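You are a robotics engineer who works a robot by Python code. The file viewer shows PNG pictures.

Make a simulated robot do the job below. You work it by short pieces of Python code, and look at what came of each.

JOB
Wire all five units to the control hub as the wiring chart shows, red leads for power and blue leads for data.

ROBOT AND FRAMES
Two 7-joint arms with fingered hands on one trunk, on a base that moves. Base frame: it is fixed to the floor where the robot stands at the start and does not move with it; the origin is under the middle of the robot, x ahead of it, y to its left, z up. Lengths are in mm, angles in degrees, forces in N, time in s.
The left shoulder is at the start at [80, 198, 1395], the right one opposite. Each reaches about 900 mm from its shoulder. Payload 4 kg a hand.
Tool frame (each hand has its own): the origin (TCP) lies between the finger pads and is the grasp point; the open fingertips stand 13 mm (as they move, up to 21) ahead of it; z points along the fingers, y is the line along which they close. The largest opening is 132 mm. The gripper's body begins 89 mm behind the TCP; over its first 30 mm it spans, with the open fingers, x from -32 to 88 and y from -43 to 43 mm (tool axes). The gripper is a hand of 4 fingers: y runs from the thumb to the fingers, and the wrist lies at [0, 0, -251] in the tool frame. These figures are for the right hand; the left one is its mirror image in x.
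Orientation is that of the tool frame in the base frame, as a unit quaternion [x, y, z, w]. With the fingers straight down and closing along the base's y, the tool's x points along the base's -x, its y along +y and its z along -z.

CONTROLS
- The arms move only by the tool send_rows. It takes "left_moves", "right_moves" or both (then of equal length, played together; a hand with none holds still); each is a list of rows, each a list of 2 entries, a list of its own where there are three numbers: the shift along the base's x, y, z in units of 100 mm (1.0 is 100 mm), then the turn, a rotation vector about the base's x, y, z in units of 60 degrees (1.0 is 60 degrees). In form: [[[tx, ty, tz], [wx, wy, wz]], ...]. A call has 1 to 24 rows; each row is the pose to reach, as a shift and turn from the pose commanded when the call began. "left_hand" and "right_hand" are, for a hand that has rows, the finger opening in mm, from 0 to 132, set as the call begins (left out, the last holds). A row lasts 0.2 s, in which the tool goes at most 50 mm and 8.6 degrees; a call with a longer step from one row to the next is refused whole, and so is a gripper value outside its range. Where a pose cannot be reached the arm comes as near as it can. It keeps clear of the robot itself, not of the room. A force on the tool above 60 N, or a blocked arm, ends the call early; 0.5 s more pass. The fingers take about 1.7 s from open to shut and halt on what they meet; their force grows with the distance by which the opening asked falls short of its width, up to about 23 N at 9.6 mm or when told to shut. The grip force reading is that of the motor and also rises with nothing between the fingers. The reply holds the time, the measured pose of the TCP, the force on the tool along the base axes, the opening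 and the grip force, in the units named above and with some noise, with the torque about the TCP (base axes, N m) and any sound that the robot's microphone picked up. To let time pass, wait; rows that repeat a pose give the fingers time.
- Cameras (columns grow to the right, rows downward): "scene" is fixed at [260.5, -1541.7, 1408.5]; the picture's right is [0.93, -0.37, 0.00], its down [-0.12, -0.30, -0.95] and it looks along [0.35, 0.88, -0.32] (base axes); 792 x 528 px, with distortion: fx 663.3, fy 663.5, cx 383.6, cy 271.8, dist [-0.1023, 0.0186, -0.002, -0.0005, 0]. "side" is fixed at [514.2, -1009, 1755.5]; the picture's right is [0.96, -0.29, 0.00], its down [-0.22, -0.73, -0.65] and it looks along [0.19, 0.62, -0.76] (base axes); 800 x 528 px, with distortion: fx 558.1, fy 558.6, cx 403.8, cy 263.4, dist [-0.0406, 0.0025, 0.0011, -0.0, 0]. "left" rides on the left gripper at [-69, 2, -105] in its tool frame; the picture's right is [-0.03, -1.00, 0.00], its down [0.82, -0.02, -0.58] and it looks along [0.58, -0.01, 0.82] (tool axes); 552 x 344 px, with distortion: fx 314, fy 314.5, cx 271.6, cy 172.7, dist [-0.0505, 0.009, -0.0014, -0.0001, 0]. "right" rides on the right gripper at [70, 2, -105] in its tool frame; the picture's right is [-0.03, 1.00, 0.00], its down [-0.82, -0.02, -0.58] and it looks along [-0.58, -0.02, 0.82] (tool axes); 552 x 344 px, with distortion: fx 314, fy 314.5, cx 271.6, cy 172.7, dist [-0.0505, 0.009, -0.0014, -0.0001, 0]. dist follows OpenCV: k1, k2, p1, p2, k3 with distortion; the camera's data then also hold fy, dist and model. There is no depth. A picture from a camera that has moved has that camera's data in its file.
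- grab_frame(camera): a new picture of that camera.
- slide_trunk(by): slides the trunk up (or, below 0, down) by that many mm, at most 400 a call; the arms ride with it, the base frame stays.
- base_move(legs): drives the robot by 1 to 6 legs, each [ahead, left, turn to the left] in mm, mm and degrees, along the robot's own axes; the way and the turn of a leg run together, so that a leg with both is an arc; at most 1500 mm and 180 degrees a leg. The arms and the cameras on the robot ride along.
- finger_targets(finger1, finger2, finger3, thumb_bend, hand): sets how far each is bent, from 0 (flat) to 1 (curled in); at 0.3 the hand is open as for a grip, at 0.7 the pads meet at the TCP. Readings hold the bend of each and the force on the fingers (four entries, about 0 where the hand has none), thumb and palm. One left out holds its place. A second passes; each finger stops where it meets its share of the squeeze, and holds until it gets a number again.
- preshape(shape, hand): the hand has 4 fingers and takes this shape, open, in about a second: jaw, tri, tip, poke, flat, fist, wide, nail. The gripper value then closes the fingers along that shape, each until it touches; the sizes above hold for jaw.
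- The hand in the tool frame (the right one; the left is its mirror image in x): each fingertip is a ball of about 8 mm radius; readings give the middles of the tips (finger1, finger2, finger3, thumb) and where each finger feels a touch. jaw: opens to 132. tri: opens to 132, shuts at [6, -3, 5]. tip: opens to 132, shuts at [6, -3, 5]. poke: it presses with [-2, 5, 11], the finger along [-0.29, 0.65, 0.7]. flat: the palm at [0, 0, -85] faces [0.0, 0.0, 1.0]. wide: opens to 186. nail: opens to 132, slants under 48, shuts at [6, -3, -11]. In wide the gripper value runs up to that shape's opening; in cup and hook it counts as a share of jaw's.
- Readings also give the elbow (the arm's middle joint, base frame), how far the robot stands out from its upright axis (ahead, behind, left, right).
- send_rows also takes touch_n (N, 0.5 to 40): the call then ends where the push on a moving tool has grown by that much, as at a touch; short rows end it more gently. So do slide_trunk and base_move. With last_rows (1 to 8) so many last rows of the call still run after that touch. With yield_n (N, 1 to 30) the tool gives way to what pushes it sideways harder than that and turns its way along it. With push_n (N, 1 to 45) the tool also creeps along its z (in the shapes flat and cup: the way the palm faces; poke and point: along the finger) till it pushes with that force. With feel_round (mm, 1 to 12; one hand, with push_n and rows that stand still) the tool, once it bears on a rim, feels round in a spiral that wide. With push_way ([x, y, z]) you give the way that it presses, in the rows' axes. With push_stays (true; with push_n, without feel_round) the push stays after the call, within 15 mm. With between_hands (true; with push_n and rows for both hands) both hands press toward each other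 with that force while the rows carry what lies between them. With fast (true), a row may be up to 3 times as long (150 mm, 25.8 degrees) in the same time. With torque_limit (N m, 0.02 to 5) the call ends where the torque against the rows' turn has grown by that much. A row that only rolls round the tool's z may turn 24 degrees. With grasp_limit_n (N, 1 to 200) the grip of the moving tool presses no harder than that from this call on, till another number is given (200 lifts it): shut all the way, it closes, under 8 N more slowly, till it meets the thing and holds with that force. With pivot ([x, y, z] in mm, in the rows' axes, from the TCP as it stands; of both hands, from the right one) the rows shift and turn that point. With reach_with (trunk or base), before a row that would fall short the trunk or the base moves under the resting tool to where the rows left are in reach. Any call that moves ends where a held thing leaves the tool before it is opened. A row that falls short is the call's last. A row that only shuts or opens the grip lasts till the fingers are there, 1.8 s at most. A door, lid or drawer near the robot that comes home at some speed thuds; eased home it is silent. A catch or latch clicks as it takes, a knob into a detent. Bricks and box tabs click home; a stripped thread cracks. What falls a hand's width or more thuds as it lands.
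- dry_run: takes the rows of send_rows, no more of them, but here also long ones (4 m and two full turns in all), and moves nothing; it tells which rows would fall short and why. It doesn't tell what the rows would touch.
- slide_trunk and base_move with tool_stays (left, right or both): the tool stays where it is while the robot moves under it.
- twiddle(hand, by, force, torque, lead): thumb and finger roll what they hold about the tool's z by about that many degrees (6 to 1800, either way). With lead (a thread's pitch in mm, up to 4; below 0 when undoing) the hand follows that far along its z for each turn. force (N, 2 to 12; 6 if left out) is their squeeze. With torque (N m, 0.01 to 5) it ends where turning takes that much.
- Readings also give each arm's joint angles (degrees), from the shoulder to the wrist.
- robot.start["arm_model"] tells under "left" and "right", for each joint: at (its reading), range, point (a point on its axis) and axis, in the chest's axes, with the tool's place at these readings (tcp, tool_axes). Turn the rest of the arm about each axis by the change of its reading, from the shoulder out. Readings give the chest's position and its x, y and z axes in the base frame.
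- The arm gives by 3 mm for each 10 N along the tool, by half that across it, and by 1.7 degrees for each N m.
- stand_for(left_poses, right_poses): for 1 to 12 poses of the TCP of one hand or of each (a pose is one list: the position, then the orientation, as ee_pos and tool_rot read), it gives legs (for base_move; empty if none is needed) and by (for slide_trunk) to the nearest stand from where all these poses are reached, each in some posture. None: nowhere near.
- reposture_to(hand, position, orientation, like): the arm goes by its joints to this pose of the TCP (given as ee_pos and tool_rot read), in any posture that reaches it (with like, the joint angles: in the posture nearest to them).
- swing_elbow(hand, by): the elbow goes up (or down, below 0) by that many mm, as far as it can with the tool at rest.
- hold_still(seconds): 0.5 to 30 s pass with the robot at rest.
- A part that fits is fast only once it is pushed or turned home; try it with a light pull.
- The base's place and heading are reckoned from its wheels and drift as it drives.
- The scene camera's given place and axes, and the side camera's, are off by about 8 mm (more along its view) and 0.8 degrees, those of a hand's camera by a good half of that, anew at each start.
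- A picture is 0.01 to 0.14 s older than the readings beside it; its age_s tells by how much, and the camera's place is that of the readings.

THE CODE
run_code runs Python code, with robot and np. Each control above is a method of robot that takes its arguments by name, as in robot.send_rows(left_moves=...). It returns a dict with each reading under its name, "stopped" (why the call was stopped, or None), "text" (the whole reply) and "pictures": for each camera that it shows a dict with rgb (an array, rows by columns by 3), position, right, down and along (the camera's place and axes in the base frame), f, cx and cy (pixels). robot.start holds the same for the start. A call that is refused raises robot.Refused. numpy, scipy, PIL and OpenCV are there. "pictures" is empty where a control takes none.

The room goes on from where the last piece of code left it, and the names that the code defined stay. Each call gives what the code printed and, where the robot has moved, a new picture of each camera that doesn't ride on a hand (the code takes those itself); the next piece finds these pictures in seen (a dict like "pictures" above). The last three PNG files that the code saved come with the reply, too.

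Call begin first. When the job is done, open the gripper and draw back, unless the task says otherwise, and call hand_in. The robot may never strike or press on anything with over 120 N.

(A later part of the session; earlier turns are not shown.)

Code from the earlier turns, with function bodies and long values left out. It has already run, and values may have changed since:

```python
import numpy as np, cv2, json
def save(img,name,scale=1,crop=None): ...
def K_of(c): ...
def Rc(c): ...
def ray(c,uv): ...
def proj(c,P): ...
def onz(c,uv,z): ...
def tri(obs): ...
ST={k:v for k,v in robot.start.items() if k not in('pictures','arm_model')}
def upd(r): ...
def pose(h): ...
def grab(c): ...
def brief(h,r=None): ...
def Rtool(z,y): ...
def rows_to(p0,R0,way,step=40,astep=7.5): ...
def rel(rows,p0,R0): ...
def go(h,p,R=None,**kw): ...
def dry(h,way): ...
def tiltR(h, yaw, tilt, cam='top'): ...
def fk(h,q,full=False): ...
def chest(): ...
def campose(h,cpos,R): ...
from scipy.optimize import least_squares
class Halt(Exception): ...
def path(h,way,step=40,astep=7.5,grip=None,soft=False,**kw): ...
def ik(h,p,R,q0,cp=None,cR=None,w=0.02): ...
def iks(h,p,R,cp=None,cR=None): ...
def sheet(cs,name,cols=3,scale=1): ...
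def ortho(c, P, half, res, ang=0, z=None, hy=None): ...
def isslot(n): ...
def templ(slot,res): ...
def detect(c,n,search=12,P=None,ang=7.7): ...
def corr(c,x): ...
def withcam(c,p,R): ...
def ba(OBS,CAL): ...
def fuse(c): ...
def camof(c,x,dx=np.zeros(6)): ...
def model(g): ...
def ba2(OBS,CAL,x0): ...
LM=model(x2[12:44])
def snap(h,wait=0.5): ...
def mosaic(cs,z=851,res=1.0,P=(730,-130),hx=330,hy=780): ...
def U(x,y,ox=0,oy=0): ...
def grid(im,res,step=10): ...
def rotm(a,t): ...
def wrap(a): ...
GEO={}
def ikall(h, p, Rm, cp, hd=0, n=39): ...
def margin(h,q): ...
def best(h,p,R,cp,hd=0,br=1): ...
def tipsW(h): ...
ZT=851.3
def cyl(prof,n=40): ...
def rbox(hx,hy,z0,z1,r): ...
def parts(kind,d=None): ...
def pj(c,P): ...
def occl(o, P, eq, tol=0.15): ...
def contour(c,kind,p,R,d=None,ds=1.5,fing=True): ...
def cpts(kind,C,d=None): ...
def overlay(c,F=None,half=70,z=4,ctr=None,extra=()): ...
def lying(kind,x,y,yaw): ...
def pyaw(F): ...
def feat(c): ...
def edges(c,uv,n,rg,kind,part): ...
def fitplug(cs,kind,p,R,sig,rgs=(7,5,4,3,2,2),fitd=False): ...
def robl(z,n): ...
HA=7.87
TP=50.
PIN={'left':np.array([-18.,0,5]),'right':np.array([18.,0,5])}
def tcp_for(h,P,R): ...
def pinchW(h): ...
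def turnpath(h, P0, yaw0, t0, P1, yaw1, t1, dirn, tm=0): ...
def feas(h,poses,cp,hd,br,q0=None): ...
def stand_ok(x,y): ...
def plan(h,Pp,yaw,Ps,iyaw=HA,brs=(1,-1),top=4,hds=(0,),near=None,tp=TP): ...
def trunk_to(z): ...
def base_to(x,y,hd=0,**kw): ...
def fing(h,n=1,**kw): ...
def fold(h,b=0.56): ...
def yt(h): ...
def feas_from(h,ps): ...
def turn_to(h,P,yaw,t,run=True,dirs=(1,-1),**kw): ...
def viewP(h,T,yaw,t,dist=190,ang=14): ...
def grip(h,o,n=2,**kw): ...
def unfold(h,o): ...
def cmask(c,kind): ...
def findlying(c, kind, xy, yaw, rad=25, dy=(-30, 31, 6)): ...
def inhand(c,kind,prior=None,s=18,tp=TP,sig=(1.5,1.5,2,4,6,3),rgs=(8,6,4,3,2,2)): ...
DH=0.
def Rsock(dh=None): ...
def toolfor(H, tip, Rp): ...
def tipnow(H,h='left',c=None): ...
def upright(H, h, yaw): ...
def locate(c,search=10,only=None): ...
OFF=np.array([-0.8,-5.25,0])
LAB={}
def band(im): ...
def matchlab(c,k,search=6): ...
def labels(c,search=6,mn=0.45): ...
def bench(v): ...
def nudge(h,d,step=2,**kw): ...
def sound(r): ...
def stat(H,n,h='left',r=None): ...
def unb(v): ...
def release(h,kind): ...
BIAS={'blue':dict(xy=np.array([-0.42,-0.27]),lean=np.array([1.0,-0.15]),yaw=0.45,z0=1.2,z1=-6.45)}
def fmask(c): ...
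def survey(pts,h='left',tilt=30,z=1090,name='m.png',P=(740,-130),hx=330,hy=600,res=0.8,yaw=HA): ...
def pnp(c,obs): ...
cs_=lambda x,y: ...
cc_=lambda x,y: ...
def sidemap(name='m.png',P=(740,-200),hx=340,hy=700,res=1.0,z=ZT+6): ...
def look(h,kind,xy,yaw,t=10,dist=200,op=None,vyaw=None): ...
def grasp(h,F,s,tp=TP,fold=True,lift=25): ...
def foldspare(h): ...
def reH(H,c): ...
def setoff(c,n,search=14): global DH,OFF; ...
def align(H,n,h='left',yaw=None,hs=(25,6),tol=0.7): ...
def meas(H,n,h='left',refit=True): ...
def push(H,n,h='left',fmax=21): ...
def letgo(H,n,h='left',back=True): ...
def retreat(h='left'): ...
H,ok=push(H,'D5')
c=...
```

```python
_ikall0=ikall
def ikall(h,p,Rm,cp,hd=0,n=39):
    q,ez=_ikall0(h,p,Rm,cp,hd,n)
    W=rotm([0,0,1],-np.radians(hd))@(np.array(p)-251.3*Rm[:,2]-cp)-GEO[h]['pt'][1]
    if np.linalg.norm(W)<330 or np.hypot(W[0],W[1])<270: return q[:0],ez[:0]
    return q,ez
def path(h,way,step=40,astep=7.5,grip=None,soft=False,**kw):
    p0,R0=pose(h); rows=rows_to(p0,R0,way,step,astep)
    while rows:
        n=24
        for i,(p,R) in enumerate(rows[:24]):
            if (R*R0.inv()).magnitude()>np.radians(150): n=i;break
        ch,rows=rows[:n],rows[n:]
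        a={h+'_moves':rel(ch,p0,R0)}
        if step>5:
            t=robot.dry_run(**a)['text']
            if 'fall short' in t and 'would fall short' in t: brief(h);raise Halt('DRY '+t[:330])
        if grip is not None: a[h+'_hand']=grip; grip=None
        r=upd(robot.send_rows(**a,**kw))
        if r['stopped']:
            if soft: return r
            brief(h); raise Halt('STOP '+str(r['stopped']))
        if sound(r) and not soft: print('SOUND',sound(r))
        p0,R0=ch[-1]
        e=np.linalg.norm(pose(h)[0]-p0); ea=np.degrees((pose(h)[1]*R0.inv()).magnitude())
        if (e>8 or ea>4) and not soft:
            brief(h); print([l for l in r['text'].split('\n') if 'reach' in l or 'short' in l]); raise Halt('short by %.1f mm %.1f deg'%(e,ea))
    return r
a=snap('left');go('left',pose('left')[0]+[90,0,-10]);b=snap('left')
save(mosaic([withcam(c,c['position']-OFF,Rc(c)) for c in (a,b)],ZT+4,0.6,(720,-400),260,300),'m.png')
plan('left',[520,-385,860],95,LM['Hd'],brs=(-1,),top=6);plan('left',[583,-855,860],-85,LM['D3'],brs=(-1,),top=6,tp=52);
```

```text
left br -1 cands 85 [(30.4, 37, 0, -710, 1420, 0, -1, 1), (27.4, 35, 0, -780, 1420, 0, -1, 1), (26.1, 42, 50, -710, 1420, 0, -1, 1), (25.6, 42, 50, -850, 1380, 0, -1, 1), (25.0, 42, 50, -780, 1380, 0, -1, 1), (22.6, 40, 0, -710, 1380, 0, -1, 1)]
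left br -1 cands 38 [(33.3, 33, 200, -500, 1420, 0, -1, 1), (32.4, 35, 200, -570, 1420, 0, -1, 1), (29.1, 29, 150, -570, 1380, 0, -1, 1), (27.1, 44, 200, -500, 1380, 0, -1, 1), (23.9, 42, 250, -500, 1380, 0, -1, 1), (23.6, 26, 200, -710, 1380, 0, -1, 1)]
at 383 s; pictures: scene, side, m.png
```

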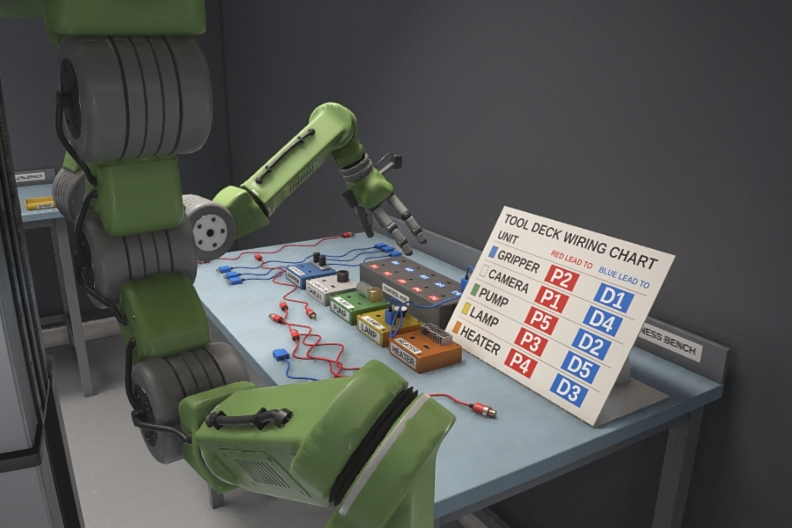

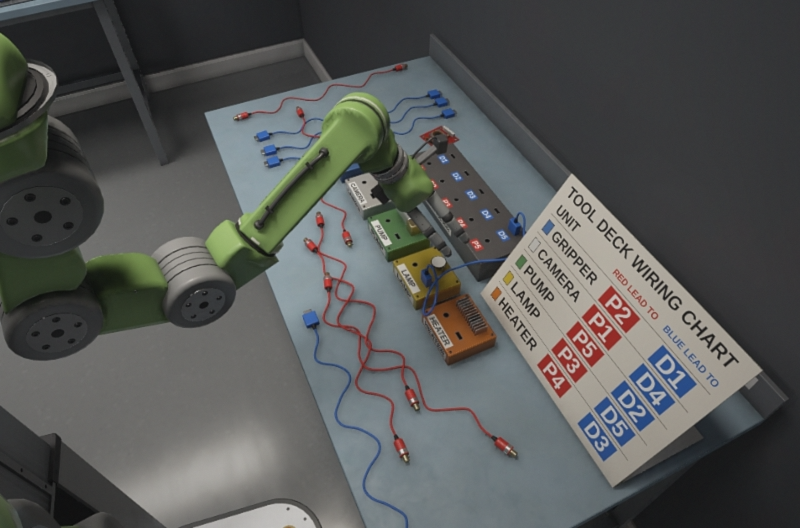

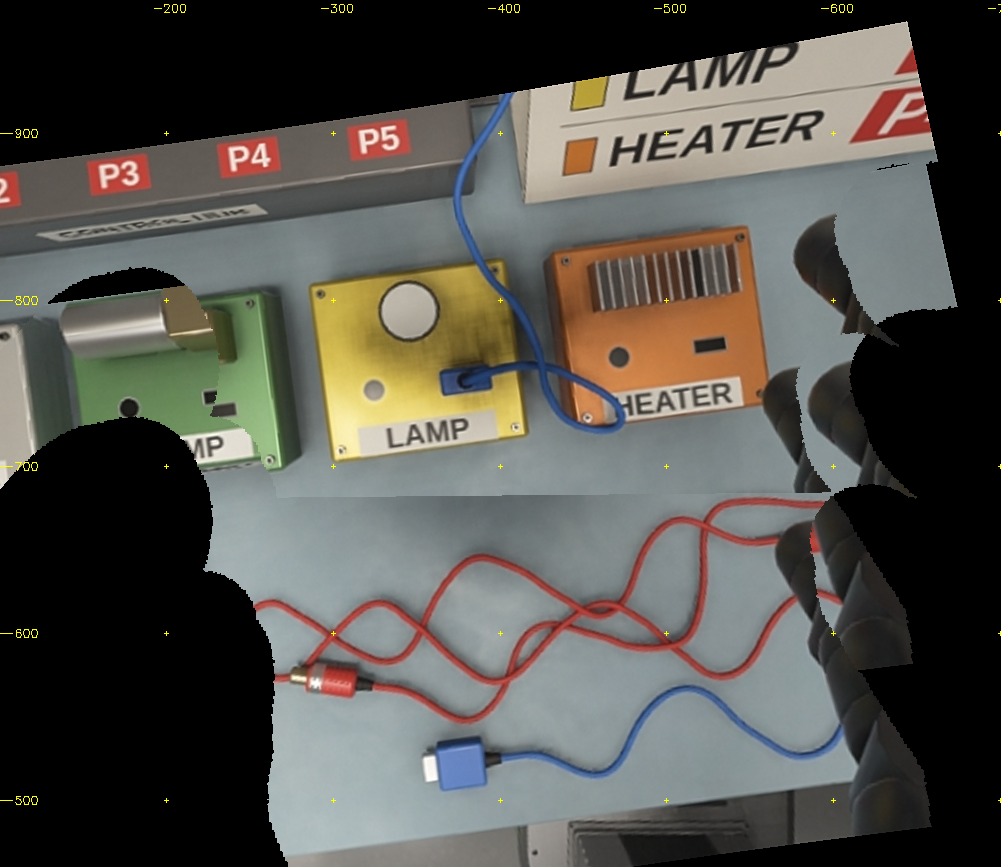

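```python
def grasp(h,F,s,tp=TP,fold=True,lift=25):
    kind=F['kind'];yaw=pyaw(F);G=F['p']+F['R'].apply([0,0,-s]);G[2]=ZT+8.2;R=tiltR(h,yaw,tp,'low')
    turn_to(h,G+[0,0,50],yaw,tp);r=go(h,tcp_for(h,G+[0,0,14],R),R,step=8,touch_n=4,soft=True)
    c=snap(h);F2=fitplug([c],kind,F['p'],F['R'],[1,2,1,2,1,.5]);print('pre',F2['p']-F['p'],round(pyaw(F2),1),F2['rms'],F2['good'])
    ims=[overlay(F['c'],F,60,3),overlay(c,F2,60,3)]
    if r['stopped'] or F2['good']<.45 or np.linalg.norm(F2['p']-F['p'])>3.5:
        save(c,'l.png',1.5);save(np.hstack(ims),'o.png');raise Halt('pre-grasp doubt '+str(r['stopped']))
    yaw+=wrap(pyaw(F2)-yaw)/2;lat=F['R'].as_matrix()[:,1];G=G+lat*((F2['p']-F['p'])@lat);G[2]=ZT+8.3;R=tiltR(h,yaw,tp,'low')
    r=go(h,tcp_for(h,G+[0,0,3],R),R,step=3,touch_n=3,soft=True)
    if not r['stopped']: r=go(h,tcp_for(h,G,R),R,step=2,touch_n=3,soft=True)
    print('down',bool(r['stopped']),pinchW(h)-G,ST[h+'_finger forces'])
    if pinchW(h)[2]-G[2]>2.2:
        save(snap(h),'l.png',1.5);raise Halt('held up')
    return pinch(h,kind,s,tp,fold,lift,ims)
def pinch(h,kind,s,tp,fold=True,lift=25,ims=[]):
    for k in range(3):
        grip(h,0,3);upd(robot.hold_still(seconds=0.6));print('grip',ST[h+'_fingertips'][0],ST[h+'_fingertips'][3],ST[h+'_finger forces'])
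        if ST[h+'_finger forces'][0]>16 or k==2: break
        grip(h,34 if kind=='blue' else 25);upd(robot.hold_still(seconds=0.8))
    if ST[h+'_finger forces'][0]<16: save(snap(h),'l.png',1.5);raise Halt('no grip')
    go(h,pose(h)[0]+[0,0,lift],step=8)
    if fold: foldspare(h)
    c=snap(h);H=inhand(c,kind,s=s-(1.9 if kind=='blue' else 0),tp=tp);save(np.hstack(ims+[overlay(c,H,60,3)]),'o.png');return H
trunk_to(1420);base_to(30,-710)
F=look('left','blue',(522,-377),96)
H=grasp('left',F,18,51)
```

```text
base [24.2, -711.0, 0.2] chest [25.3, -711.8, 1416.9]
turn [(17, -92, -25), (4, -92, 0), (-1, 268, 0)]
turn [(25, 0, 0)]
lying [ 522.36 -374.73  858.53] 97.2 score 0.91 0.32 0.83
turn [(32, 1, 0)]
pre [ 0.6  -0.41 -1.73] 97.1 0.15 0.92
down False [-0.83 -0.97 -0.34] [0.0, 0.0, 0.0, 0.1, 0.0, 0.1]
grip [-18.6, 22.7, 5.9] [-18.3, -18.1, 4.9] [0.9, 0.1, 0.0, 0.1, 0.3, 0.0]
grip [-17.3, 19.9, 5.7] [-17.5, -22.5, 5.4] [0.1, 0.0, 0.1, 0.0, 0.2, 0.0]
grip [-19.1, 19.0, 5.7] [-18.0, -20.1, 6.1] [2.0, 0.0, 0.0, 0.0, 3.4, 0.1]
Traceback (most recent call last):
  File "code53", line 27, in <module>
    H=grasp('left',F,18,51)
  File "code53", line 15, in grasp
    return pinch(h,kind,s,tp,fold,lift,ims)
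  File "code53", line 21, in pinch
    if ST[h+'_finger forces'][0]<16: save(snap(h),'l.png',1.5);raise Halt('no grip')
                                                               ^^^^^^^^^^^^^^^^^^^^^
Halt: no grip
at 415 s; pictures: scene, side, l.png
```

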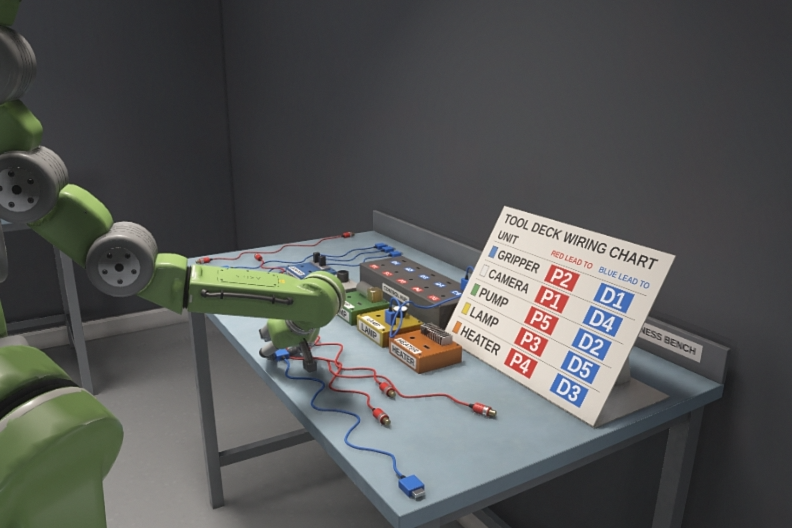

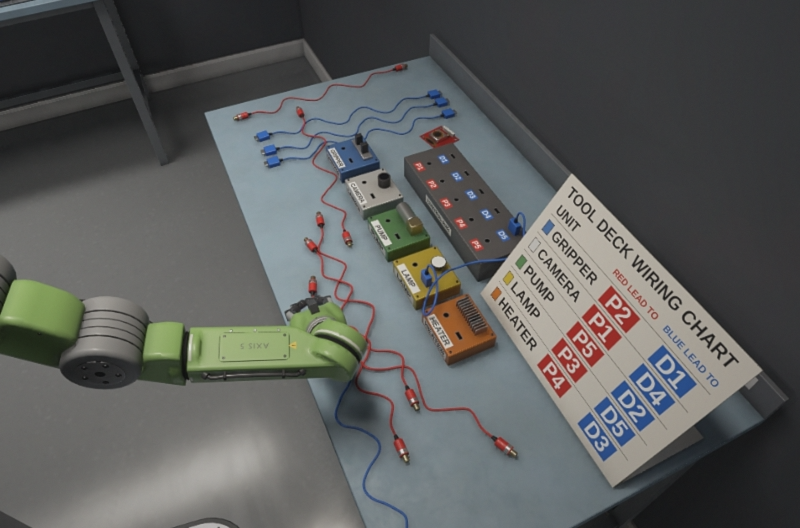

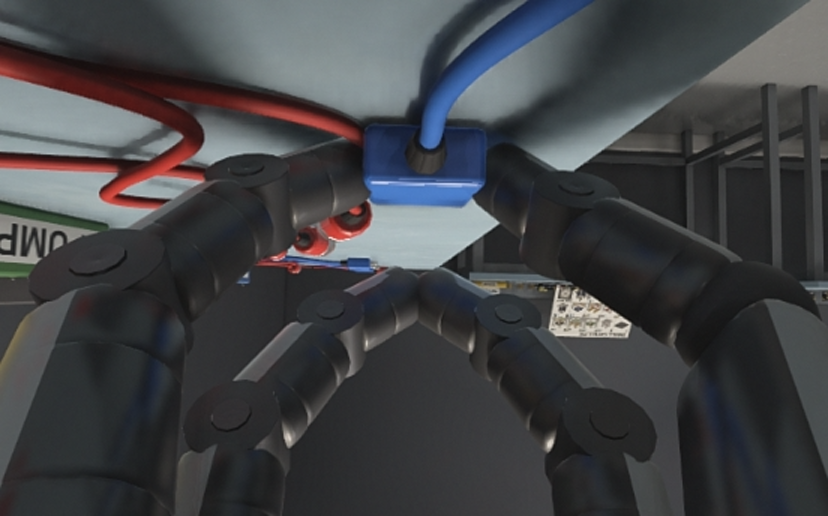

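```python
print(ST.get('left_touch'),ST['left_gripper_force'])
grip('left',42);upd(robot.hold_still(seconds=0.8));nudge('left',[0,0,40],step=8)
F=look('left','blue',(520,-377),96,t=0,dist=180)
save(grid(ortho(F['c'],F['p']*[1,1,0]+[0,0,ZT+3],60,0.2,pyaw(F))[0],0.2),'o.png')
```

```text
[[-17.5, 11.1, 5.5], None, None, [-17.6, -13.9, 4.7]] 12.6
turn [(34, -1, 0)]
lying [ 522.36 -375.61  857.75] 95.7 score 0.74 0.46 0.74
at 422 s; pictures: scene, side, o.png
```

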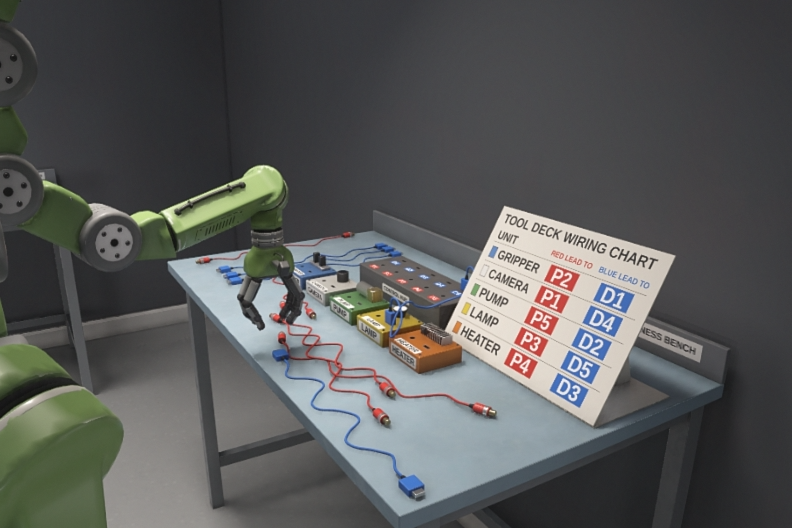

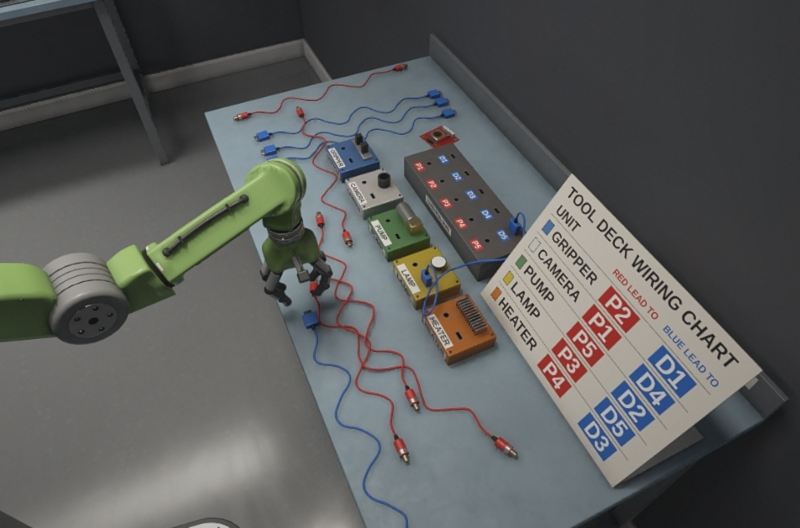

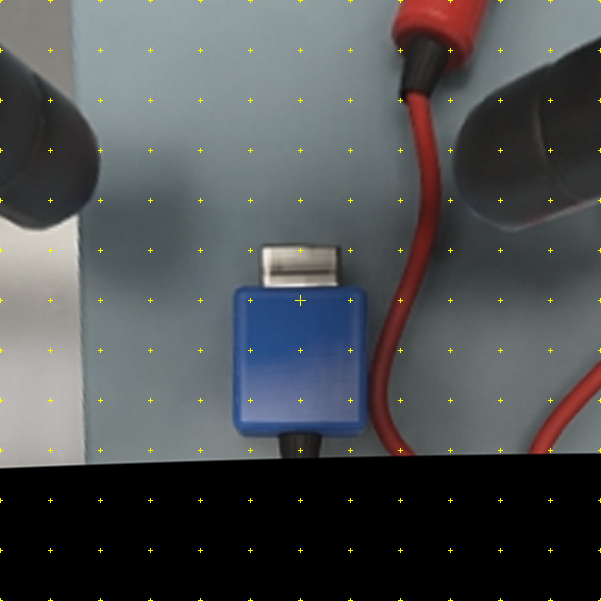

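```python
def sweep(h,ptsW,yaw,t=40,z=ZT+8.8,op=2,zup=45):
    R=tiltR(h,yaw,t,'low');grip(h,op);P=[np.array([p[0],p[1],z]) for p in ptsW]
    turn_to(h,P[0]+[0,0,zup],yaw,t);go(h,tcp_for(h,P[0]+[0,0,8],R),R,step=8,touch_n=4);r=go(h,tcp_for(h,P[0],R),R,step=2,touch_n=2,soft=True);print(bool(r['stopped']),pinchW(h)-P[0])
    dz=pinchW(h)[2]-z if r['stopped'] else 0
    r=path(h,[(tcp_for(h,p+[0,0,dz],R),R) for p in P[1:]],step=5,touch_n=5,soft=True);print('sweep',r['stopped'],pinchW(h))
    nudge(h,[0,0,zup],step=10)
ax=F['R'].as_matrix()[:,2]*[1,1,0];rt=np.array([ax[1],-ax[0],0])
sweep('left',[F['p']+ax*22,F['p']+ax*22+rt*33,F['p']-ax*22+rt*35],96)
F=look('left','blue',(520,-377),96,t=10,dist=190,op=38)
save(grid(ortho(F['c'],F['p']*[1,1,0]+[0,0,ZT+3],60,0.25,pyaw(F))[0],0.25),'o.png')
```

```text
turn [(35, 0, 0)]
False [0.69 0.08 0.82]
sweep None [ 559.25 -393.48  861.88]
turn [(32, 0, 0)]
lying [ 522.35 -376.12  858.18] 95.3 score 0.92 0.29 0.85
at 439 s; pictures: scene, side, o.png
```

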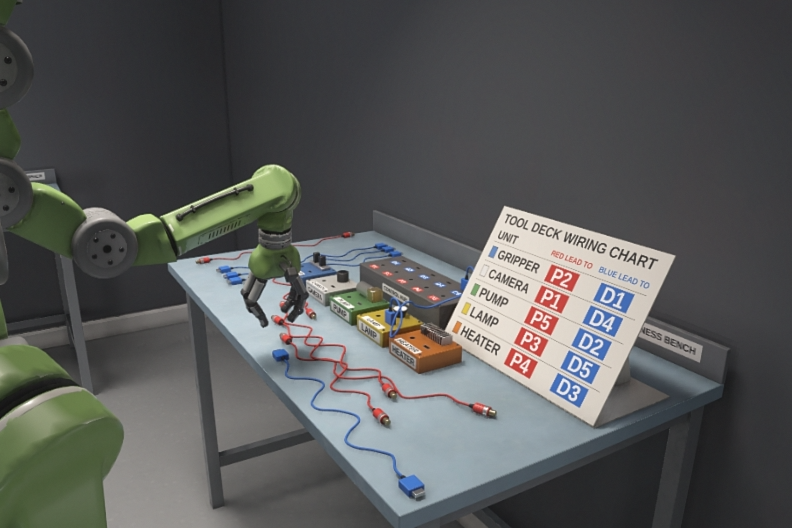

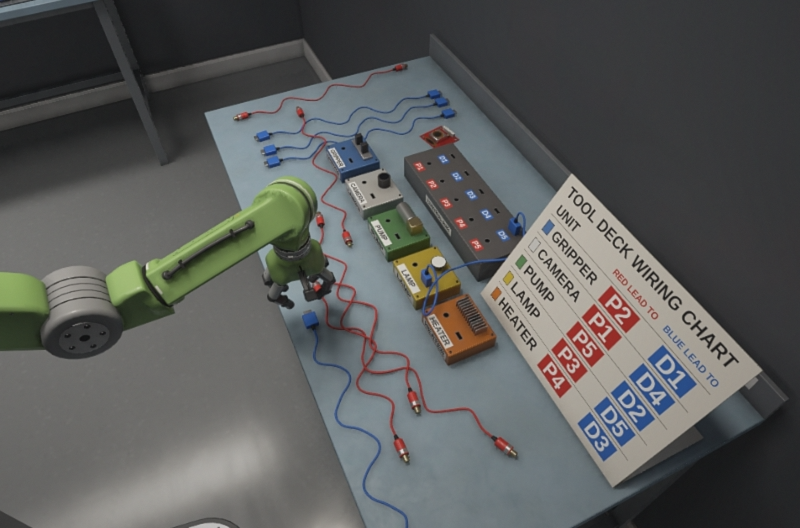

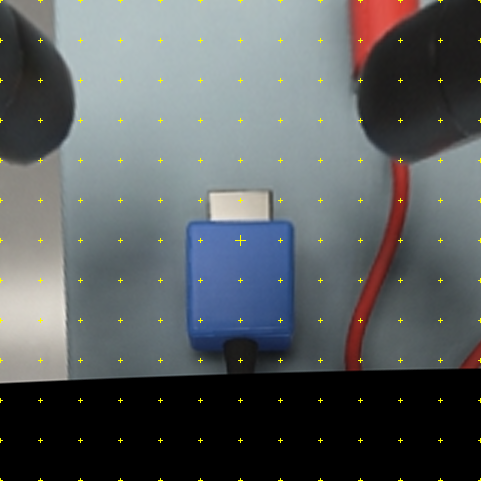

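```python
grip('left',33);H=grasp('left',F,18,51)
```

```text
turn [(32, 0, 0)]
pre [-0.71  0.37 -1.08] 95.5 0.15 0.92
down True [-0.58 -1.83 -0.87] [0.5, 0.1, 0.0, 0.0, 0.0, 0.0]
grip [-18.4, 19.3, 4.5] [-17.9, -14.9, 4.8] [20.6, 0.0, 0.0, 0.0, 20.6, 0.1]
fold [18.0, 8.7, -14.7] [10.1, 0.0, 0.0, 0.1, 10.1, 0.0]
inhand pinch in plug [ -1.87   1.54 -17.43] ang 38.1 side -1.7 roll -1.8 0.33 0.9 [0.06 0.05 0.22 0.24 0.15 0.17]
at 458 s; pictures: scene, side, o.png
```

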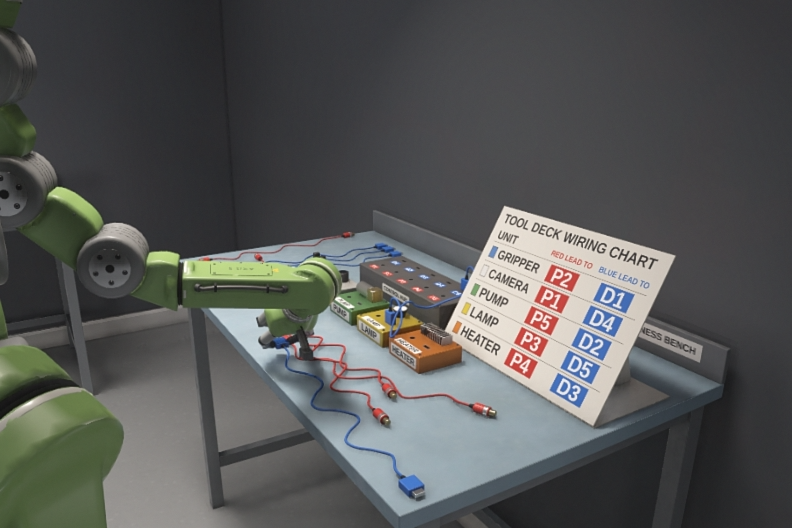

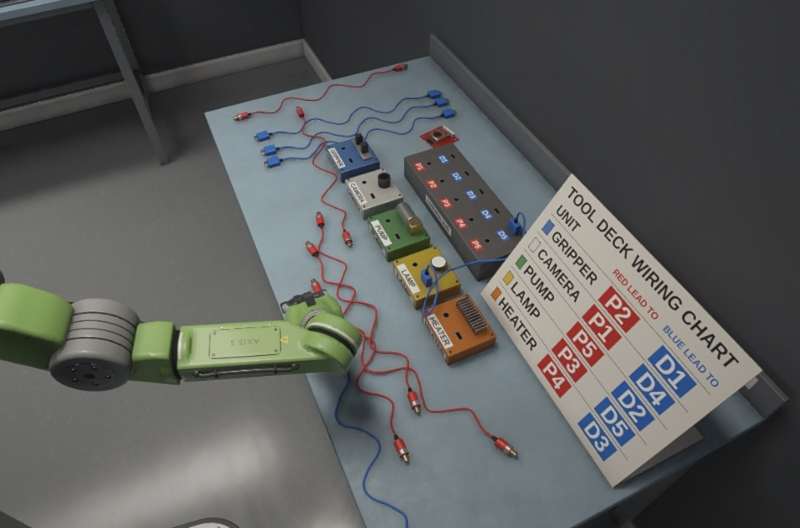

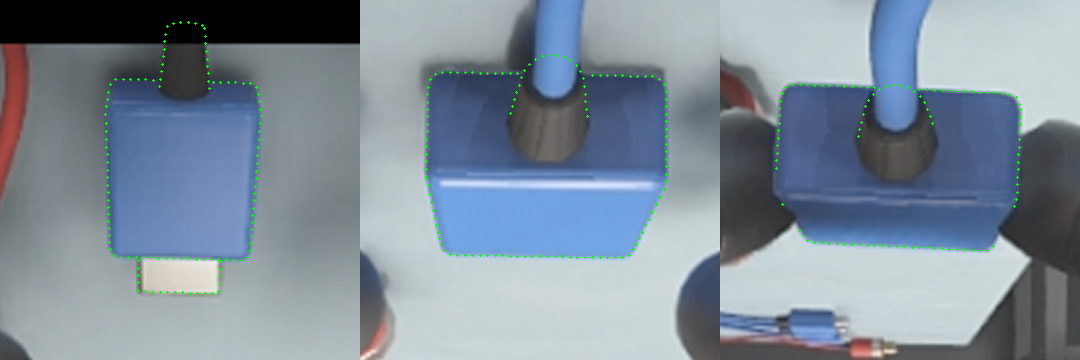

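```python
r=fing('left',1,finger1=0.75);print(ST['left_finger forces'],ST['left_fingertips']);upd(robot.hold_still(seconds=1));print(ST['left_finger forces'],ST['left_fingertips'],ST['left_gripper_force'])
c=snap('left');H=reH(H,c)
```

```text
[8.5, 0.0, 0.0, 0.0, 8.6, 0.1] [[-18.2, 21.3, 6.2], [18.0, -20.9, -43.9], [18.0, 8.7, -14.7], [-17.7, -13.6, 5.5]]
[8.6, 0.1, 0.0, 0.1, 8.5, 0.0] [[-18.2, 21.3, 6.2], [18.0, -20.9, -43.9], [18.0, 8.7, -14.7], [-17.7, -13.6, 5.5]] 8.6
inhand pinch in plug [ -1.91   3.28 -17.4 ] ang 38.2 side -3.6 roll -3.3 0.36 0.85 [0.07 0.06 0.26 0.26 0.16 0.17]
at 460 s; pictures: scene, side
```

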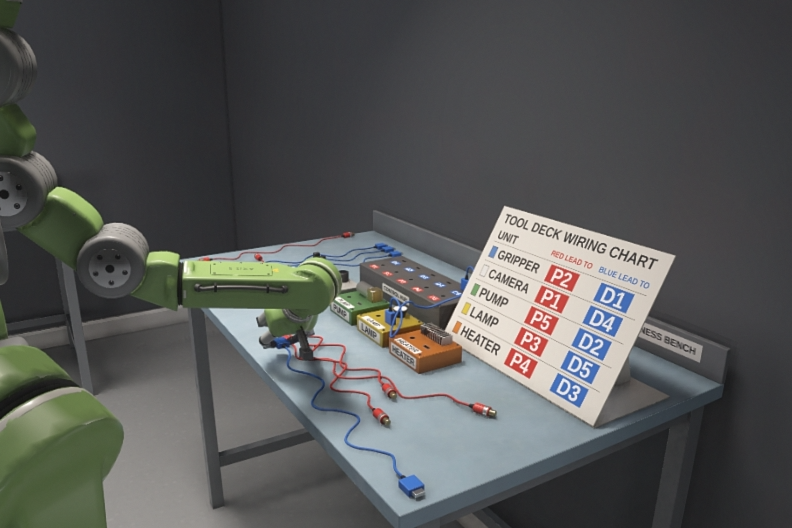

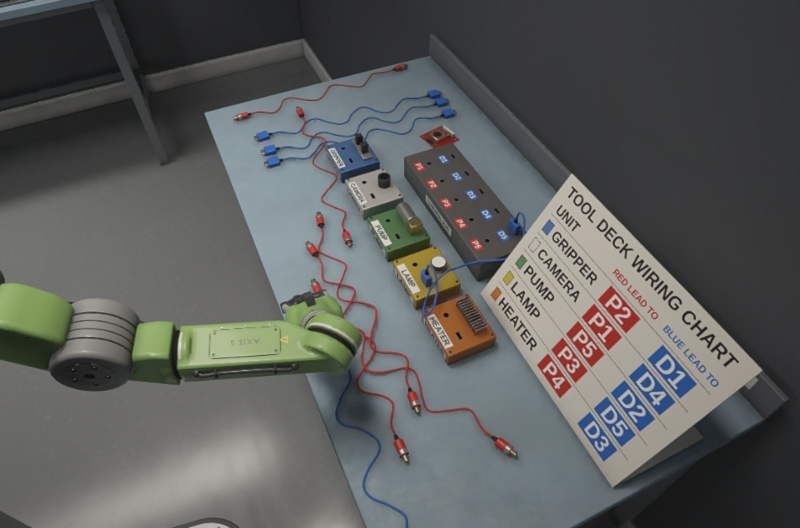

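```python
r=nudge('left',[0,0,-24],step=3,touch_n=2);print(r['stopped'],pinchW('left'))
fing('left',1,finger3=0.5); upd(robot.hold_still(seconds=1.0)); fing('left',1,finger2=0.6); upd(robot.hold_still(seconds=1.5))
grip('left',36);upd(robot.hold_still(seconds=1.0))
def ff(t=''): print(t,ST['left_finger forces'],ST['left_gripper_force'],ST['left_fingertips'][0],ST['left_fingertips'][3],ST['left_fingertips'][1][1],ST['left_fingertips'][2][1])
ff('open');c=snap('left');H=inhand(c,'blue',(H['pl'],H['Rl']),sig=(2,3,2,4,6,4));print(pinchW('left'))
save(overlay(c,H,90,3),'o.png')
```

```text
None [ 523.81 -394.18  861.31]
open [0.0, 0.0, 0.0, 0.0, 0.1, 0.0] 0.1 [-18.1, 25.7, 5.1] [-19.0, -26.7, 4.6] 27.1 -25.9
inhand pinch in plug [ -3.68   1.32 -18.47] ang 37.8 side -1.4 roll -0.1 0.17 0.91 [0.05 0.03 0.16 0.18 0.13 0.16]
[ 523.71 -394.32  861.43]
at 469 s; pictures: scene, side, o.png
```

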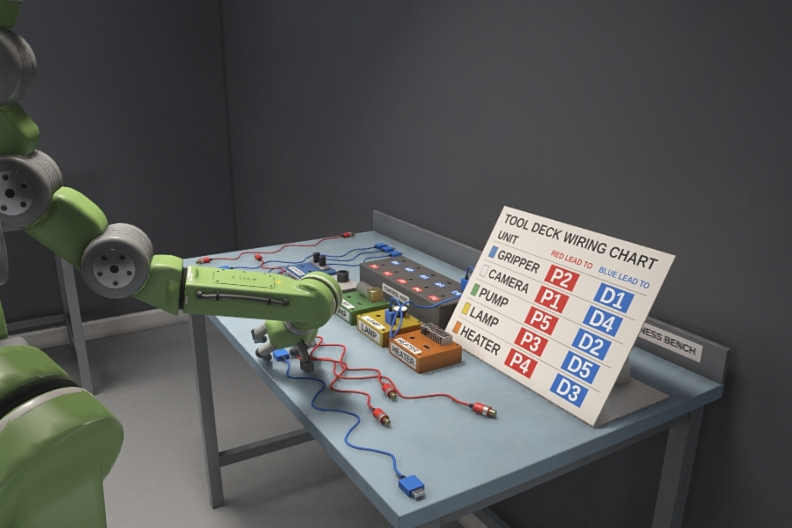

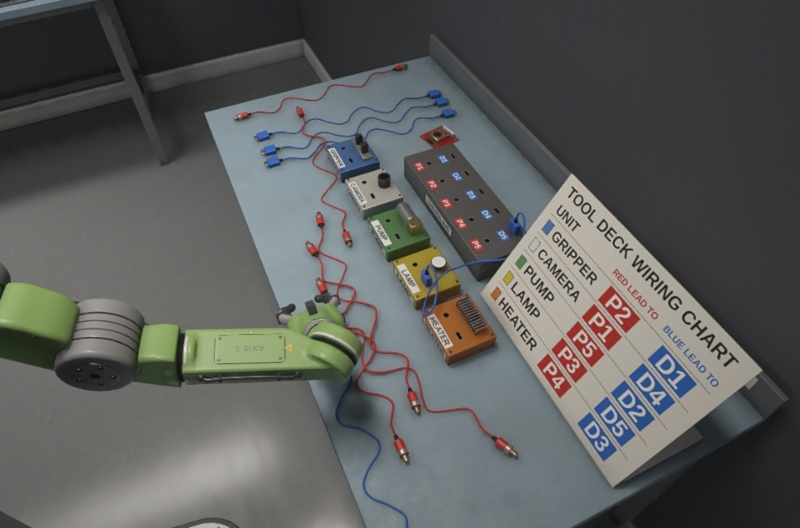

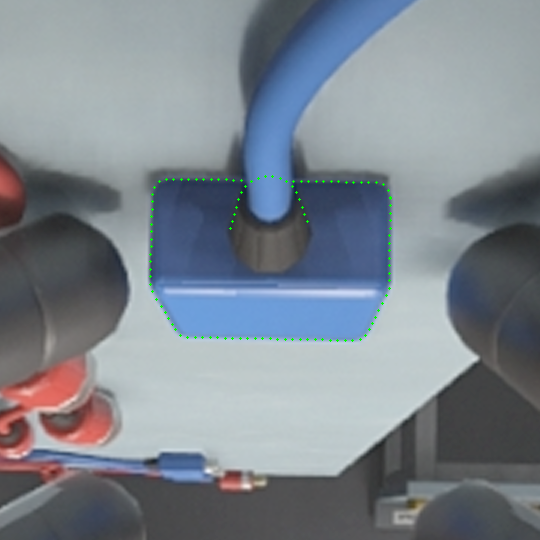

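```python
def center(h,H,s,zoff):
    for it in range(3):
        q=H['Rl'].inv().apply(PIN[h]-H['pl']);d=np.array([zoff,0,-s])-q
        if abs(d[0])<.6 and abs(d[1])<.7 and abs(d[2])<1.5: break
        nudge(h,H['R'].apply(d),step=1.5);c=snap(h);H=inhand(c,H['kind'],(H['pl']-H['Rl'].apply(d),H['Rl']),sig=(2,2,2,3,2,2),rgs=(6,4,3,2))
    return H
H=center('left',H,16.5,-2.7);print(pinchW('left'))
grip('left',0,3);ff('shut')
for i in range(3): upd(robot.hold_still(seconds=0.6));ff('wait')
go('left',pose('left')[0]+[0,0,25],step=8);ff('lift');upd(robot.hold_still(seconds=1));ff('wait')
fing('left',1,finger3=0.52);ff('f3');fing('left',1,finger2=1.0);ff('f2');upd(robot.hold_still(seconds=1.5));ff();fing('left',2,finger3=0.88);ff('f3');fing('left',1,finger3=0.88,finger2=1.0);ff()
c=snap('left');H=reH(H,c)
```

```text
inhand pinch in plug [ -2.9   -0.21 -15.98] ang 37.9 side -1.4 roll -0.1 0.17 0.9 [0.04 0.03 0.15 0.18 0.13 0.16]
[ 523.91 -391.32  860.03]
shut [0.1, 0.1, 0.0, 0.1, 0.1, 0.0] 8.5 [-17.5, 19.8, 6.1] [-19.3, -21.0, 4.9] 5.3 -8.0
wait [15.1, 0.1, 0.0, 0.0, 15.2, 0.1] 22.8 [-17.8, 17.0, 4.1] [-18.8, -18.6, 5.3] 5.0 -4.3
wait [20.3, 0.1, 0.0, 0.0, 20.3, 0.0] 23.0 [-17.8, 17.0, 4.1] [-18.8, -18.0, 3.9] 4.6 -4.3
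wait [20.4, 0.0, 0.0, 0.0, 20.3, 0.0] 23.1 [-17.8, 17.0, 4.1] [-18.8, -18.0, 3.9] 4.6 -4.3
lift [20.3, 0.0, 0.1, 0.1, 20.3, 0.0] 22.8 [-17.8, 17.0, 4.1] [-18.8, -18.0, 3.9] 4.6 -4.3
wait [20.3, 0.0, 0.1, 0.0, 20.4, 0.1] 23.1 [-17.8, 17.0, 4.1] [-18.8, -18.0, 3.9] 4.6 -4.3
f3 [20.3, 0.0, 0.0, 0.1, 20.2, 0.1] 19.9 [-17.8, 17.0, 4.1] [-18.8, -18.0, 3.9] -29.9 -31.7
f2 [20.2, 0.0, 0.0, 0.0, 20.3, 0.0] 20.6 [-17.8, 17.0, 4.1] [-18.8, -18.0, 3.9] -21.5 -36.9
 [20.3, 0.1, 0.1, 0.0, 20.4, 0.0] 20.5 [-17.8, 17.0, 4.1] [-18.8, -18.0, 3.9] -20.8 -36.9
f3 [20.7, 0.0, 0.0, 0.1, 20.7, 0.0] 20.4 [-17.8, 17.0, 4.1] [-19.5, -17.8, 5.0] -20.1 8.0
 [20.7, 0.0, 0.0, 0.0, 20.7, 0.0] 21.0 [-17.8, 17.0, 4.1] [-19.5, -17.8, 5.0] -20.3 8.9
inhand pinch in plug [ -1.97  -1.13 -14.35] ang 37.8 side -2.1 roll -0.1 0.34 0.88 [0.06 0.06 0.2  0.29 0.14 0.16]
at 483 s; pictures: scene, side
```

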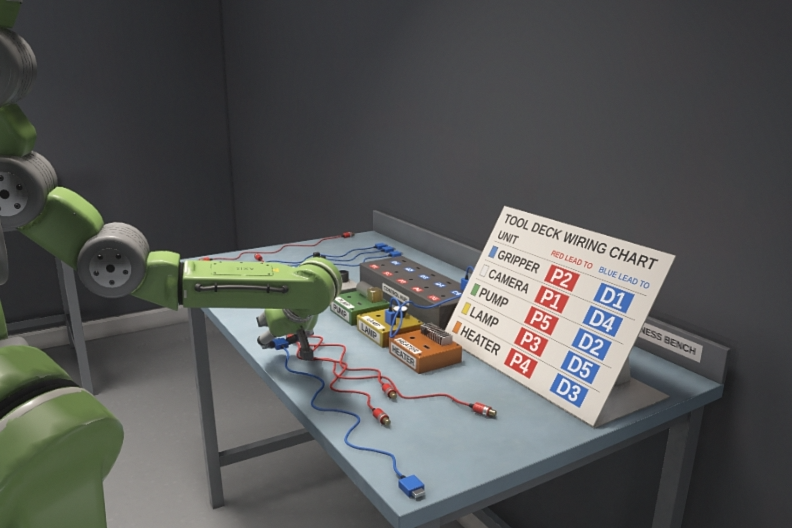

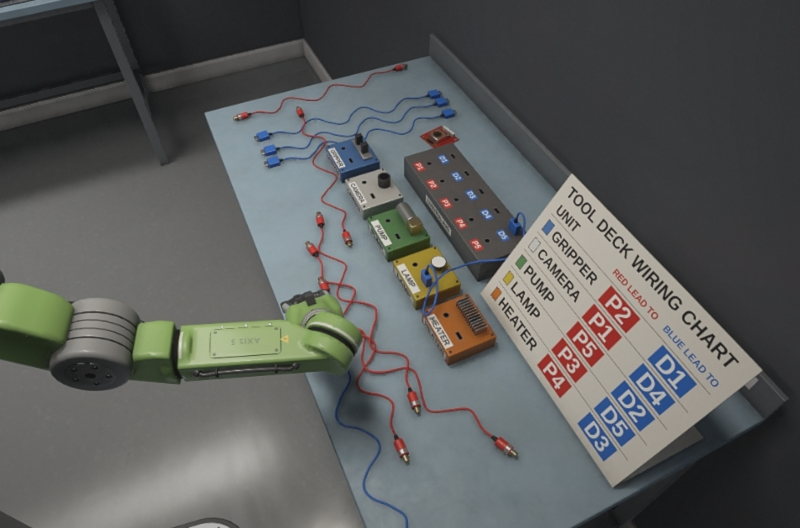

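```python
def settle(h):
    last=-9
    for i in range(8):
        upd(robot.hold_still(seconds=0.6));f=ST[h+'_finger forces'][0]
        if f>17 and abs(f-last)<.6: break
        last=f
    ff('grip')
def grasp(h,F,s,tp=TP,fold=True,lift=25):
    kind=F['kind'];yaw=pyaw(F);G=F['p']+F['R'].apply([0,0,-s]);G[2]=ZT+8.2;R=tiltR(h,yaw,tp,'low')
    turn_to(h,G+[0,0,50],yaw,tp);r=go(h,tcp_for(h,G+[0,0,14],R),R,step=8,touch_n=4,soft=True)
    c=snap(h);F2=fitplug([c],kind,F['p'],F['R'],[1,2,1,2,1,.5]);print('pre',F2['p']-F['p'],round(pyaw(F2),1),F2['rms'],F2['good'])
    ims=[overlay(F['c'],F,60,3)]
    if r['stopped'] or F2['good']<.45 or np.linalg.norm(F2['p']-F['p'])>3.5:
        save(c,'l.png',1.5);save(np.hstack(ims+[overlay(c,F2,60,3)]),'o.png');raise Halt('pre-grasp doubt '+str(r['stopped']))
    yaw+=wrap(pyaw(F2)-yaw)*.7;lat=F['R'].as_matrix()[:,1];G=G+lat*((F2['p']-F['p'])@lat);G[2]=ZT+9.5;R=tiltR(h,yaw,tp,'low')
    r=go(h,tcp_for(h,G,R),R,step=2,touch_n=3,soft=True);print('down',bool(r['stopped']),pinchW(h)-G,ST[h+'_finger forces'])
    if pinchW(h)[2]-G[2]>2.2:
        save(snap(h),'l.png',1.5);raise Halt('held up')
    c=snap(h);Rl=c['Rt'].inv()*F2['R'];H=inhand(c,kind,(c['Rt'].inv().apply(F2['p']-c['pt']),Rl),sig=(2,2,2,3,2,2),rgs=(6,4,3,2))
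    H=center(h,H,s,ZOFF[kind]);c=snap(h,0);ims.append(overlay(c,H,60,3))
    return pinch(h,H,fold,lift,ims)
ZOFF={'blue':-2.7,'red':-0.6}
def pinch(h,H,fold=True,lift=25,ims=[]):
    kind=H['kind'];grip(h,0,3);settle(h)
    if ST[h+'_finger forces'][0]<16: save(snap(h),'l.png',1.5);raise Halt('no grip')
    go(h,pose(h)[0]+[0,0,lift],step=8);settle(h)
    if ST[h+'_finger forces'][0]<16: save(snap(h),'l.png',1.5);raise Halt('grip fell')
    if fold: foldspare(h)
    c=snap(h);H=inhand(c,kind,(H['pl'],H['Rl']),sig=(1.5,1.5,2,4,6,3));save(np.hstack(ims+[overlay(c,H,60,3)]),'o.png');return H
def hover(H,n,h='left',yaw=None,d=(-25,10,80)):
    go(h,*toolfor(H,LM[n]+OFF+unb(d),upright(H,h,HA if yaw is None else yaw)),step=15);c=snap(h);H=reH(H,c);setoff(c,n);save(c,'v.png',1.2);return H
turn_to('left',[590,-325,930],100,35,step=15)
turn_to('left',[690,-470,1000],HA+180,-38,step=20,astep=6)
H=hover(H,'Hd')
```

```text
turn [(43, 5, 0)]
turn [(34, 88, 0), (37, 88, -25), (-1, 88, 25)]
inhand pinch in plug [ -1.86  -0.81 -13.73] ang 38.3 side -1.0 roll -0.1 0.33 0.9 [0.06 0.06 0.2  0.27 0.14 0.16]
seen {'Lp': [1.04, -10.65]}
labels {'L': ([0.79, -10.81], 0.59), 'H': ([0.13, -11.43], 0.91)}
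OFF [  0.05 -11.03   0.  ] DH -0.29
at 495 s; pictures: scene, side, v.png
```

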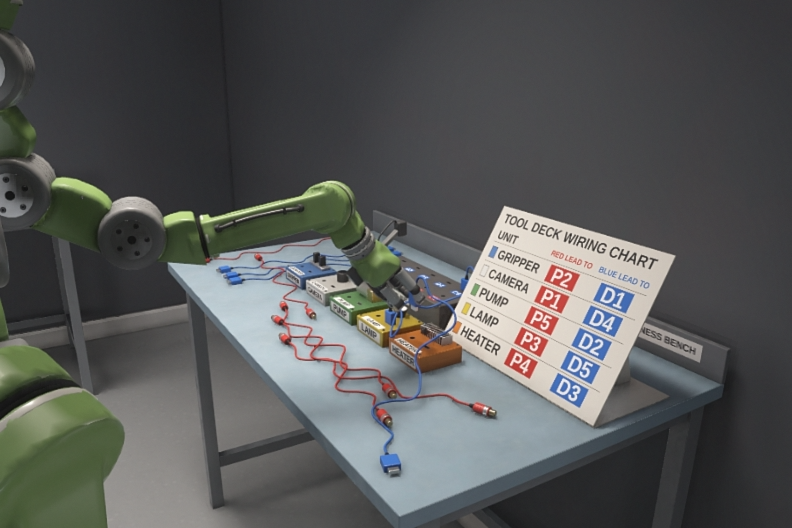

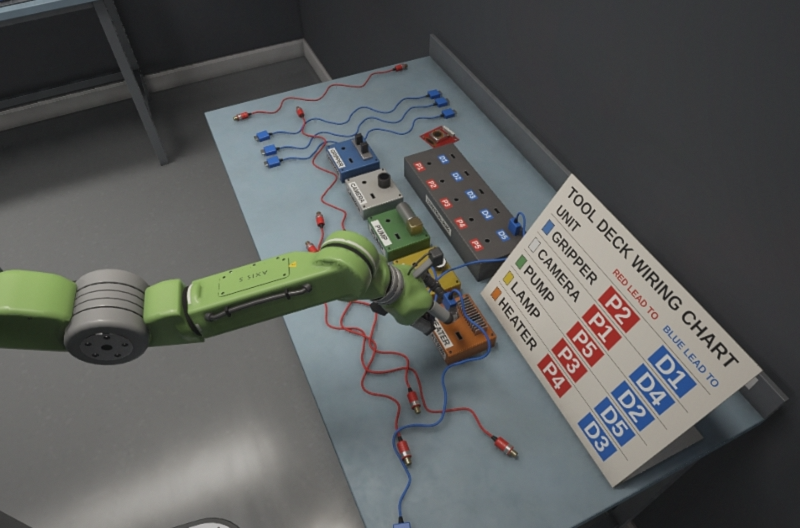

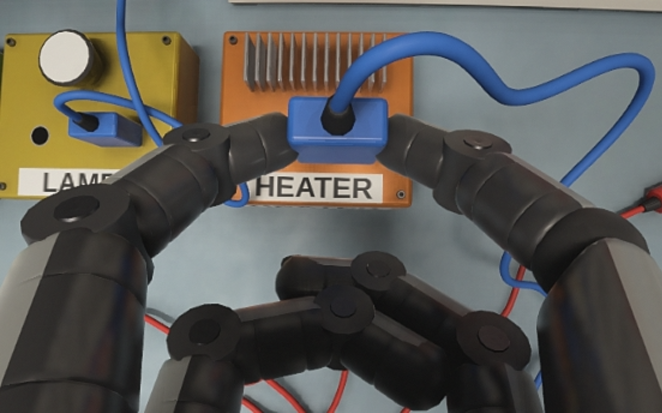

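```python
def letgo(H,n,h='left',back=True):
    for it in range(5):
        F=H['F']
        if F[2]<-0.3: break
        r=nudge(h,unb([*np.clip(F[:2]*.3,-1.2,1.2),min((F[2]+1.5)*.6,7)]),step=1.5);H,e,c=meas(H,n,h)
        if sound(r): print(sound(r))
    nudge(h,[0,0,-1]);release(h,H['kind'])
    if back: return retreat(h)
H=align(H,'Hd')
H,ok=push(H,'Hd')
if ok: c=letgo(H,'Hd')
```

```text
err [-1.6  0.7 26.4] lab 0.91 lean [-0.6  0.3] yaw -0.2 F [-0.  -0.1 -0.3] s -13.6 ang 38.8 fit 0.9 ff [20.8, 0.1, 0.0, 0.1, 20.9]
  err [-0.7 -0.5  6.6] lab 0.84 lean [-0.1 -0.2] yaw -0.0 F [-0.4  0.2  0.2] s -13.7 ang 38.8 fit 0.91 ff [20.8, 0.1, 0.1, 0.1, 20.9]
  err [-0.5 -0.1  1.5] lab 0.83 lean [ 1.5 -0.4] yaw -0.0 F [0.5 0.6 1.7] s -13.4 ang 37.4 fit 0.9 ff [21.6, 0.1, 0.0, 0.0, 21.1]
  err [-0.5 -0.   0.7] lab 0.83 lean [ 0.7 -0.5] yaw 0.1 F [-0.6  0.6  4.3] s -13.3 ang 38.3 fit 0.91 ff [21.9, 0.1, 0.0, 0.0, 21.6]
  err [-0.5  0.1 -1. ] lab 0.82 lean [ 1.  -0.7] yaw 0.1 F [-0.6 -0.1  7. ] s -12.9 ang 38.2 fit 0.88 ff [22.1, 0.0, 0.0, 0.0, 22.2]
  err [-0.4 -0.3 -1.2] lab 0.78 lean [-0.8 -0.5] yaw 0.1 F [-1.4  1.4 10.4] s -12.7 ang 40.2 fit 0.91 ff [23.6, 0.0, 0.0, 0.0, 21.9]
  err [-0.4 -0.2 -6.7] lab 0.8 lean [ 1.1 -0.4] yaw 0.0 F [-1.8  1.4 10.2] s -12.6 ang 38.4 fit 0.9 ff [23.6, 0.1, 0.0, 0.1, 22.0]
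['heard: snap']
  err [-0.4 -0.2 -6.4] lab 0.8 lean [1.2 0. ] yaw 0.0 F [-1.8  1.8 12.4] s -12.4 ang 38.5 fit 0.91 ff [24.1, 0.0, 0.1, 0.0, 22.4]
HOME z -6.7 -6.4
  err [-0.4 -0.3 -6. ] lab 0.79 lean [ 1.2 -0. ] yaw 0.0 F [2.  0.1 3.2] s -13.1 ang 37.6 fit 0.89 ff [21.9, 0.1, 0.1, 0.0, 21.7]
  err [-0.4 -0.2 -6.6] lab 0.79 lean [ 1.3 -0.1] yaw 0.1 F [ 1.7 -1.1  0.3] s -13.4 ang 37.4 fit 0.9 ff [20.3, 0.1, 0.1, 0.0, 21.9]
  err [-0.4 -0.2 -6.6] lab 0.79 lean [ 1.1 -0.2] yaw 0.1 F [-0.2 -1.7  0.1] s -13.5 ang 37.6 fit 0.9 ff [20.3, 0.1, 0.0, 0.1, 22.1]
  err [-0.4 -0.2 -6.7] lab 0.79 lean [ 0.8 -0. ] yaw -0.1 F [-0.2 -0.3 -4.2] s -13.9 ang 37.7 fit 0.9 ff [20.6, 0.0, 0.0, 0.0, 20.9]
open [-18.6, 31.0, 4.5] [-19.0, -30.8, -0.1] [0.1, 0.1, 0.0, 0.0, 0.0, 0.1] []
None [] [0.28, -0.15, -0.3]
at 525 s; pictures: scene, side, o.png, l.png
```

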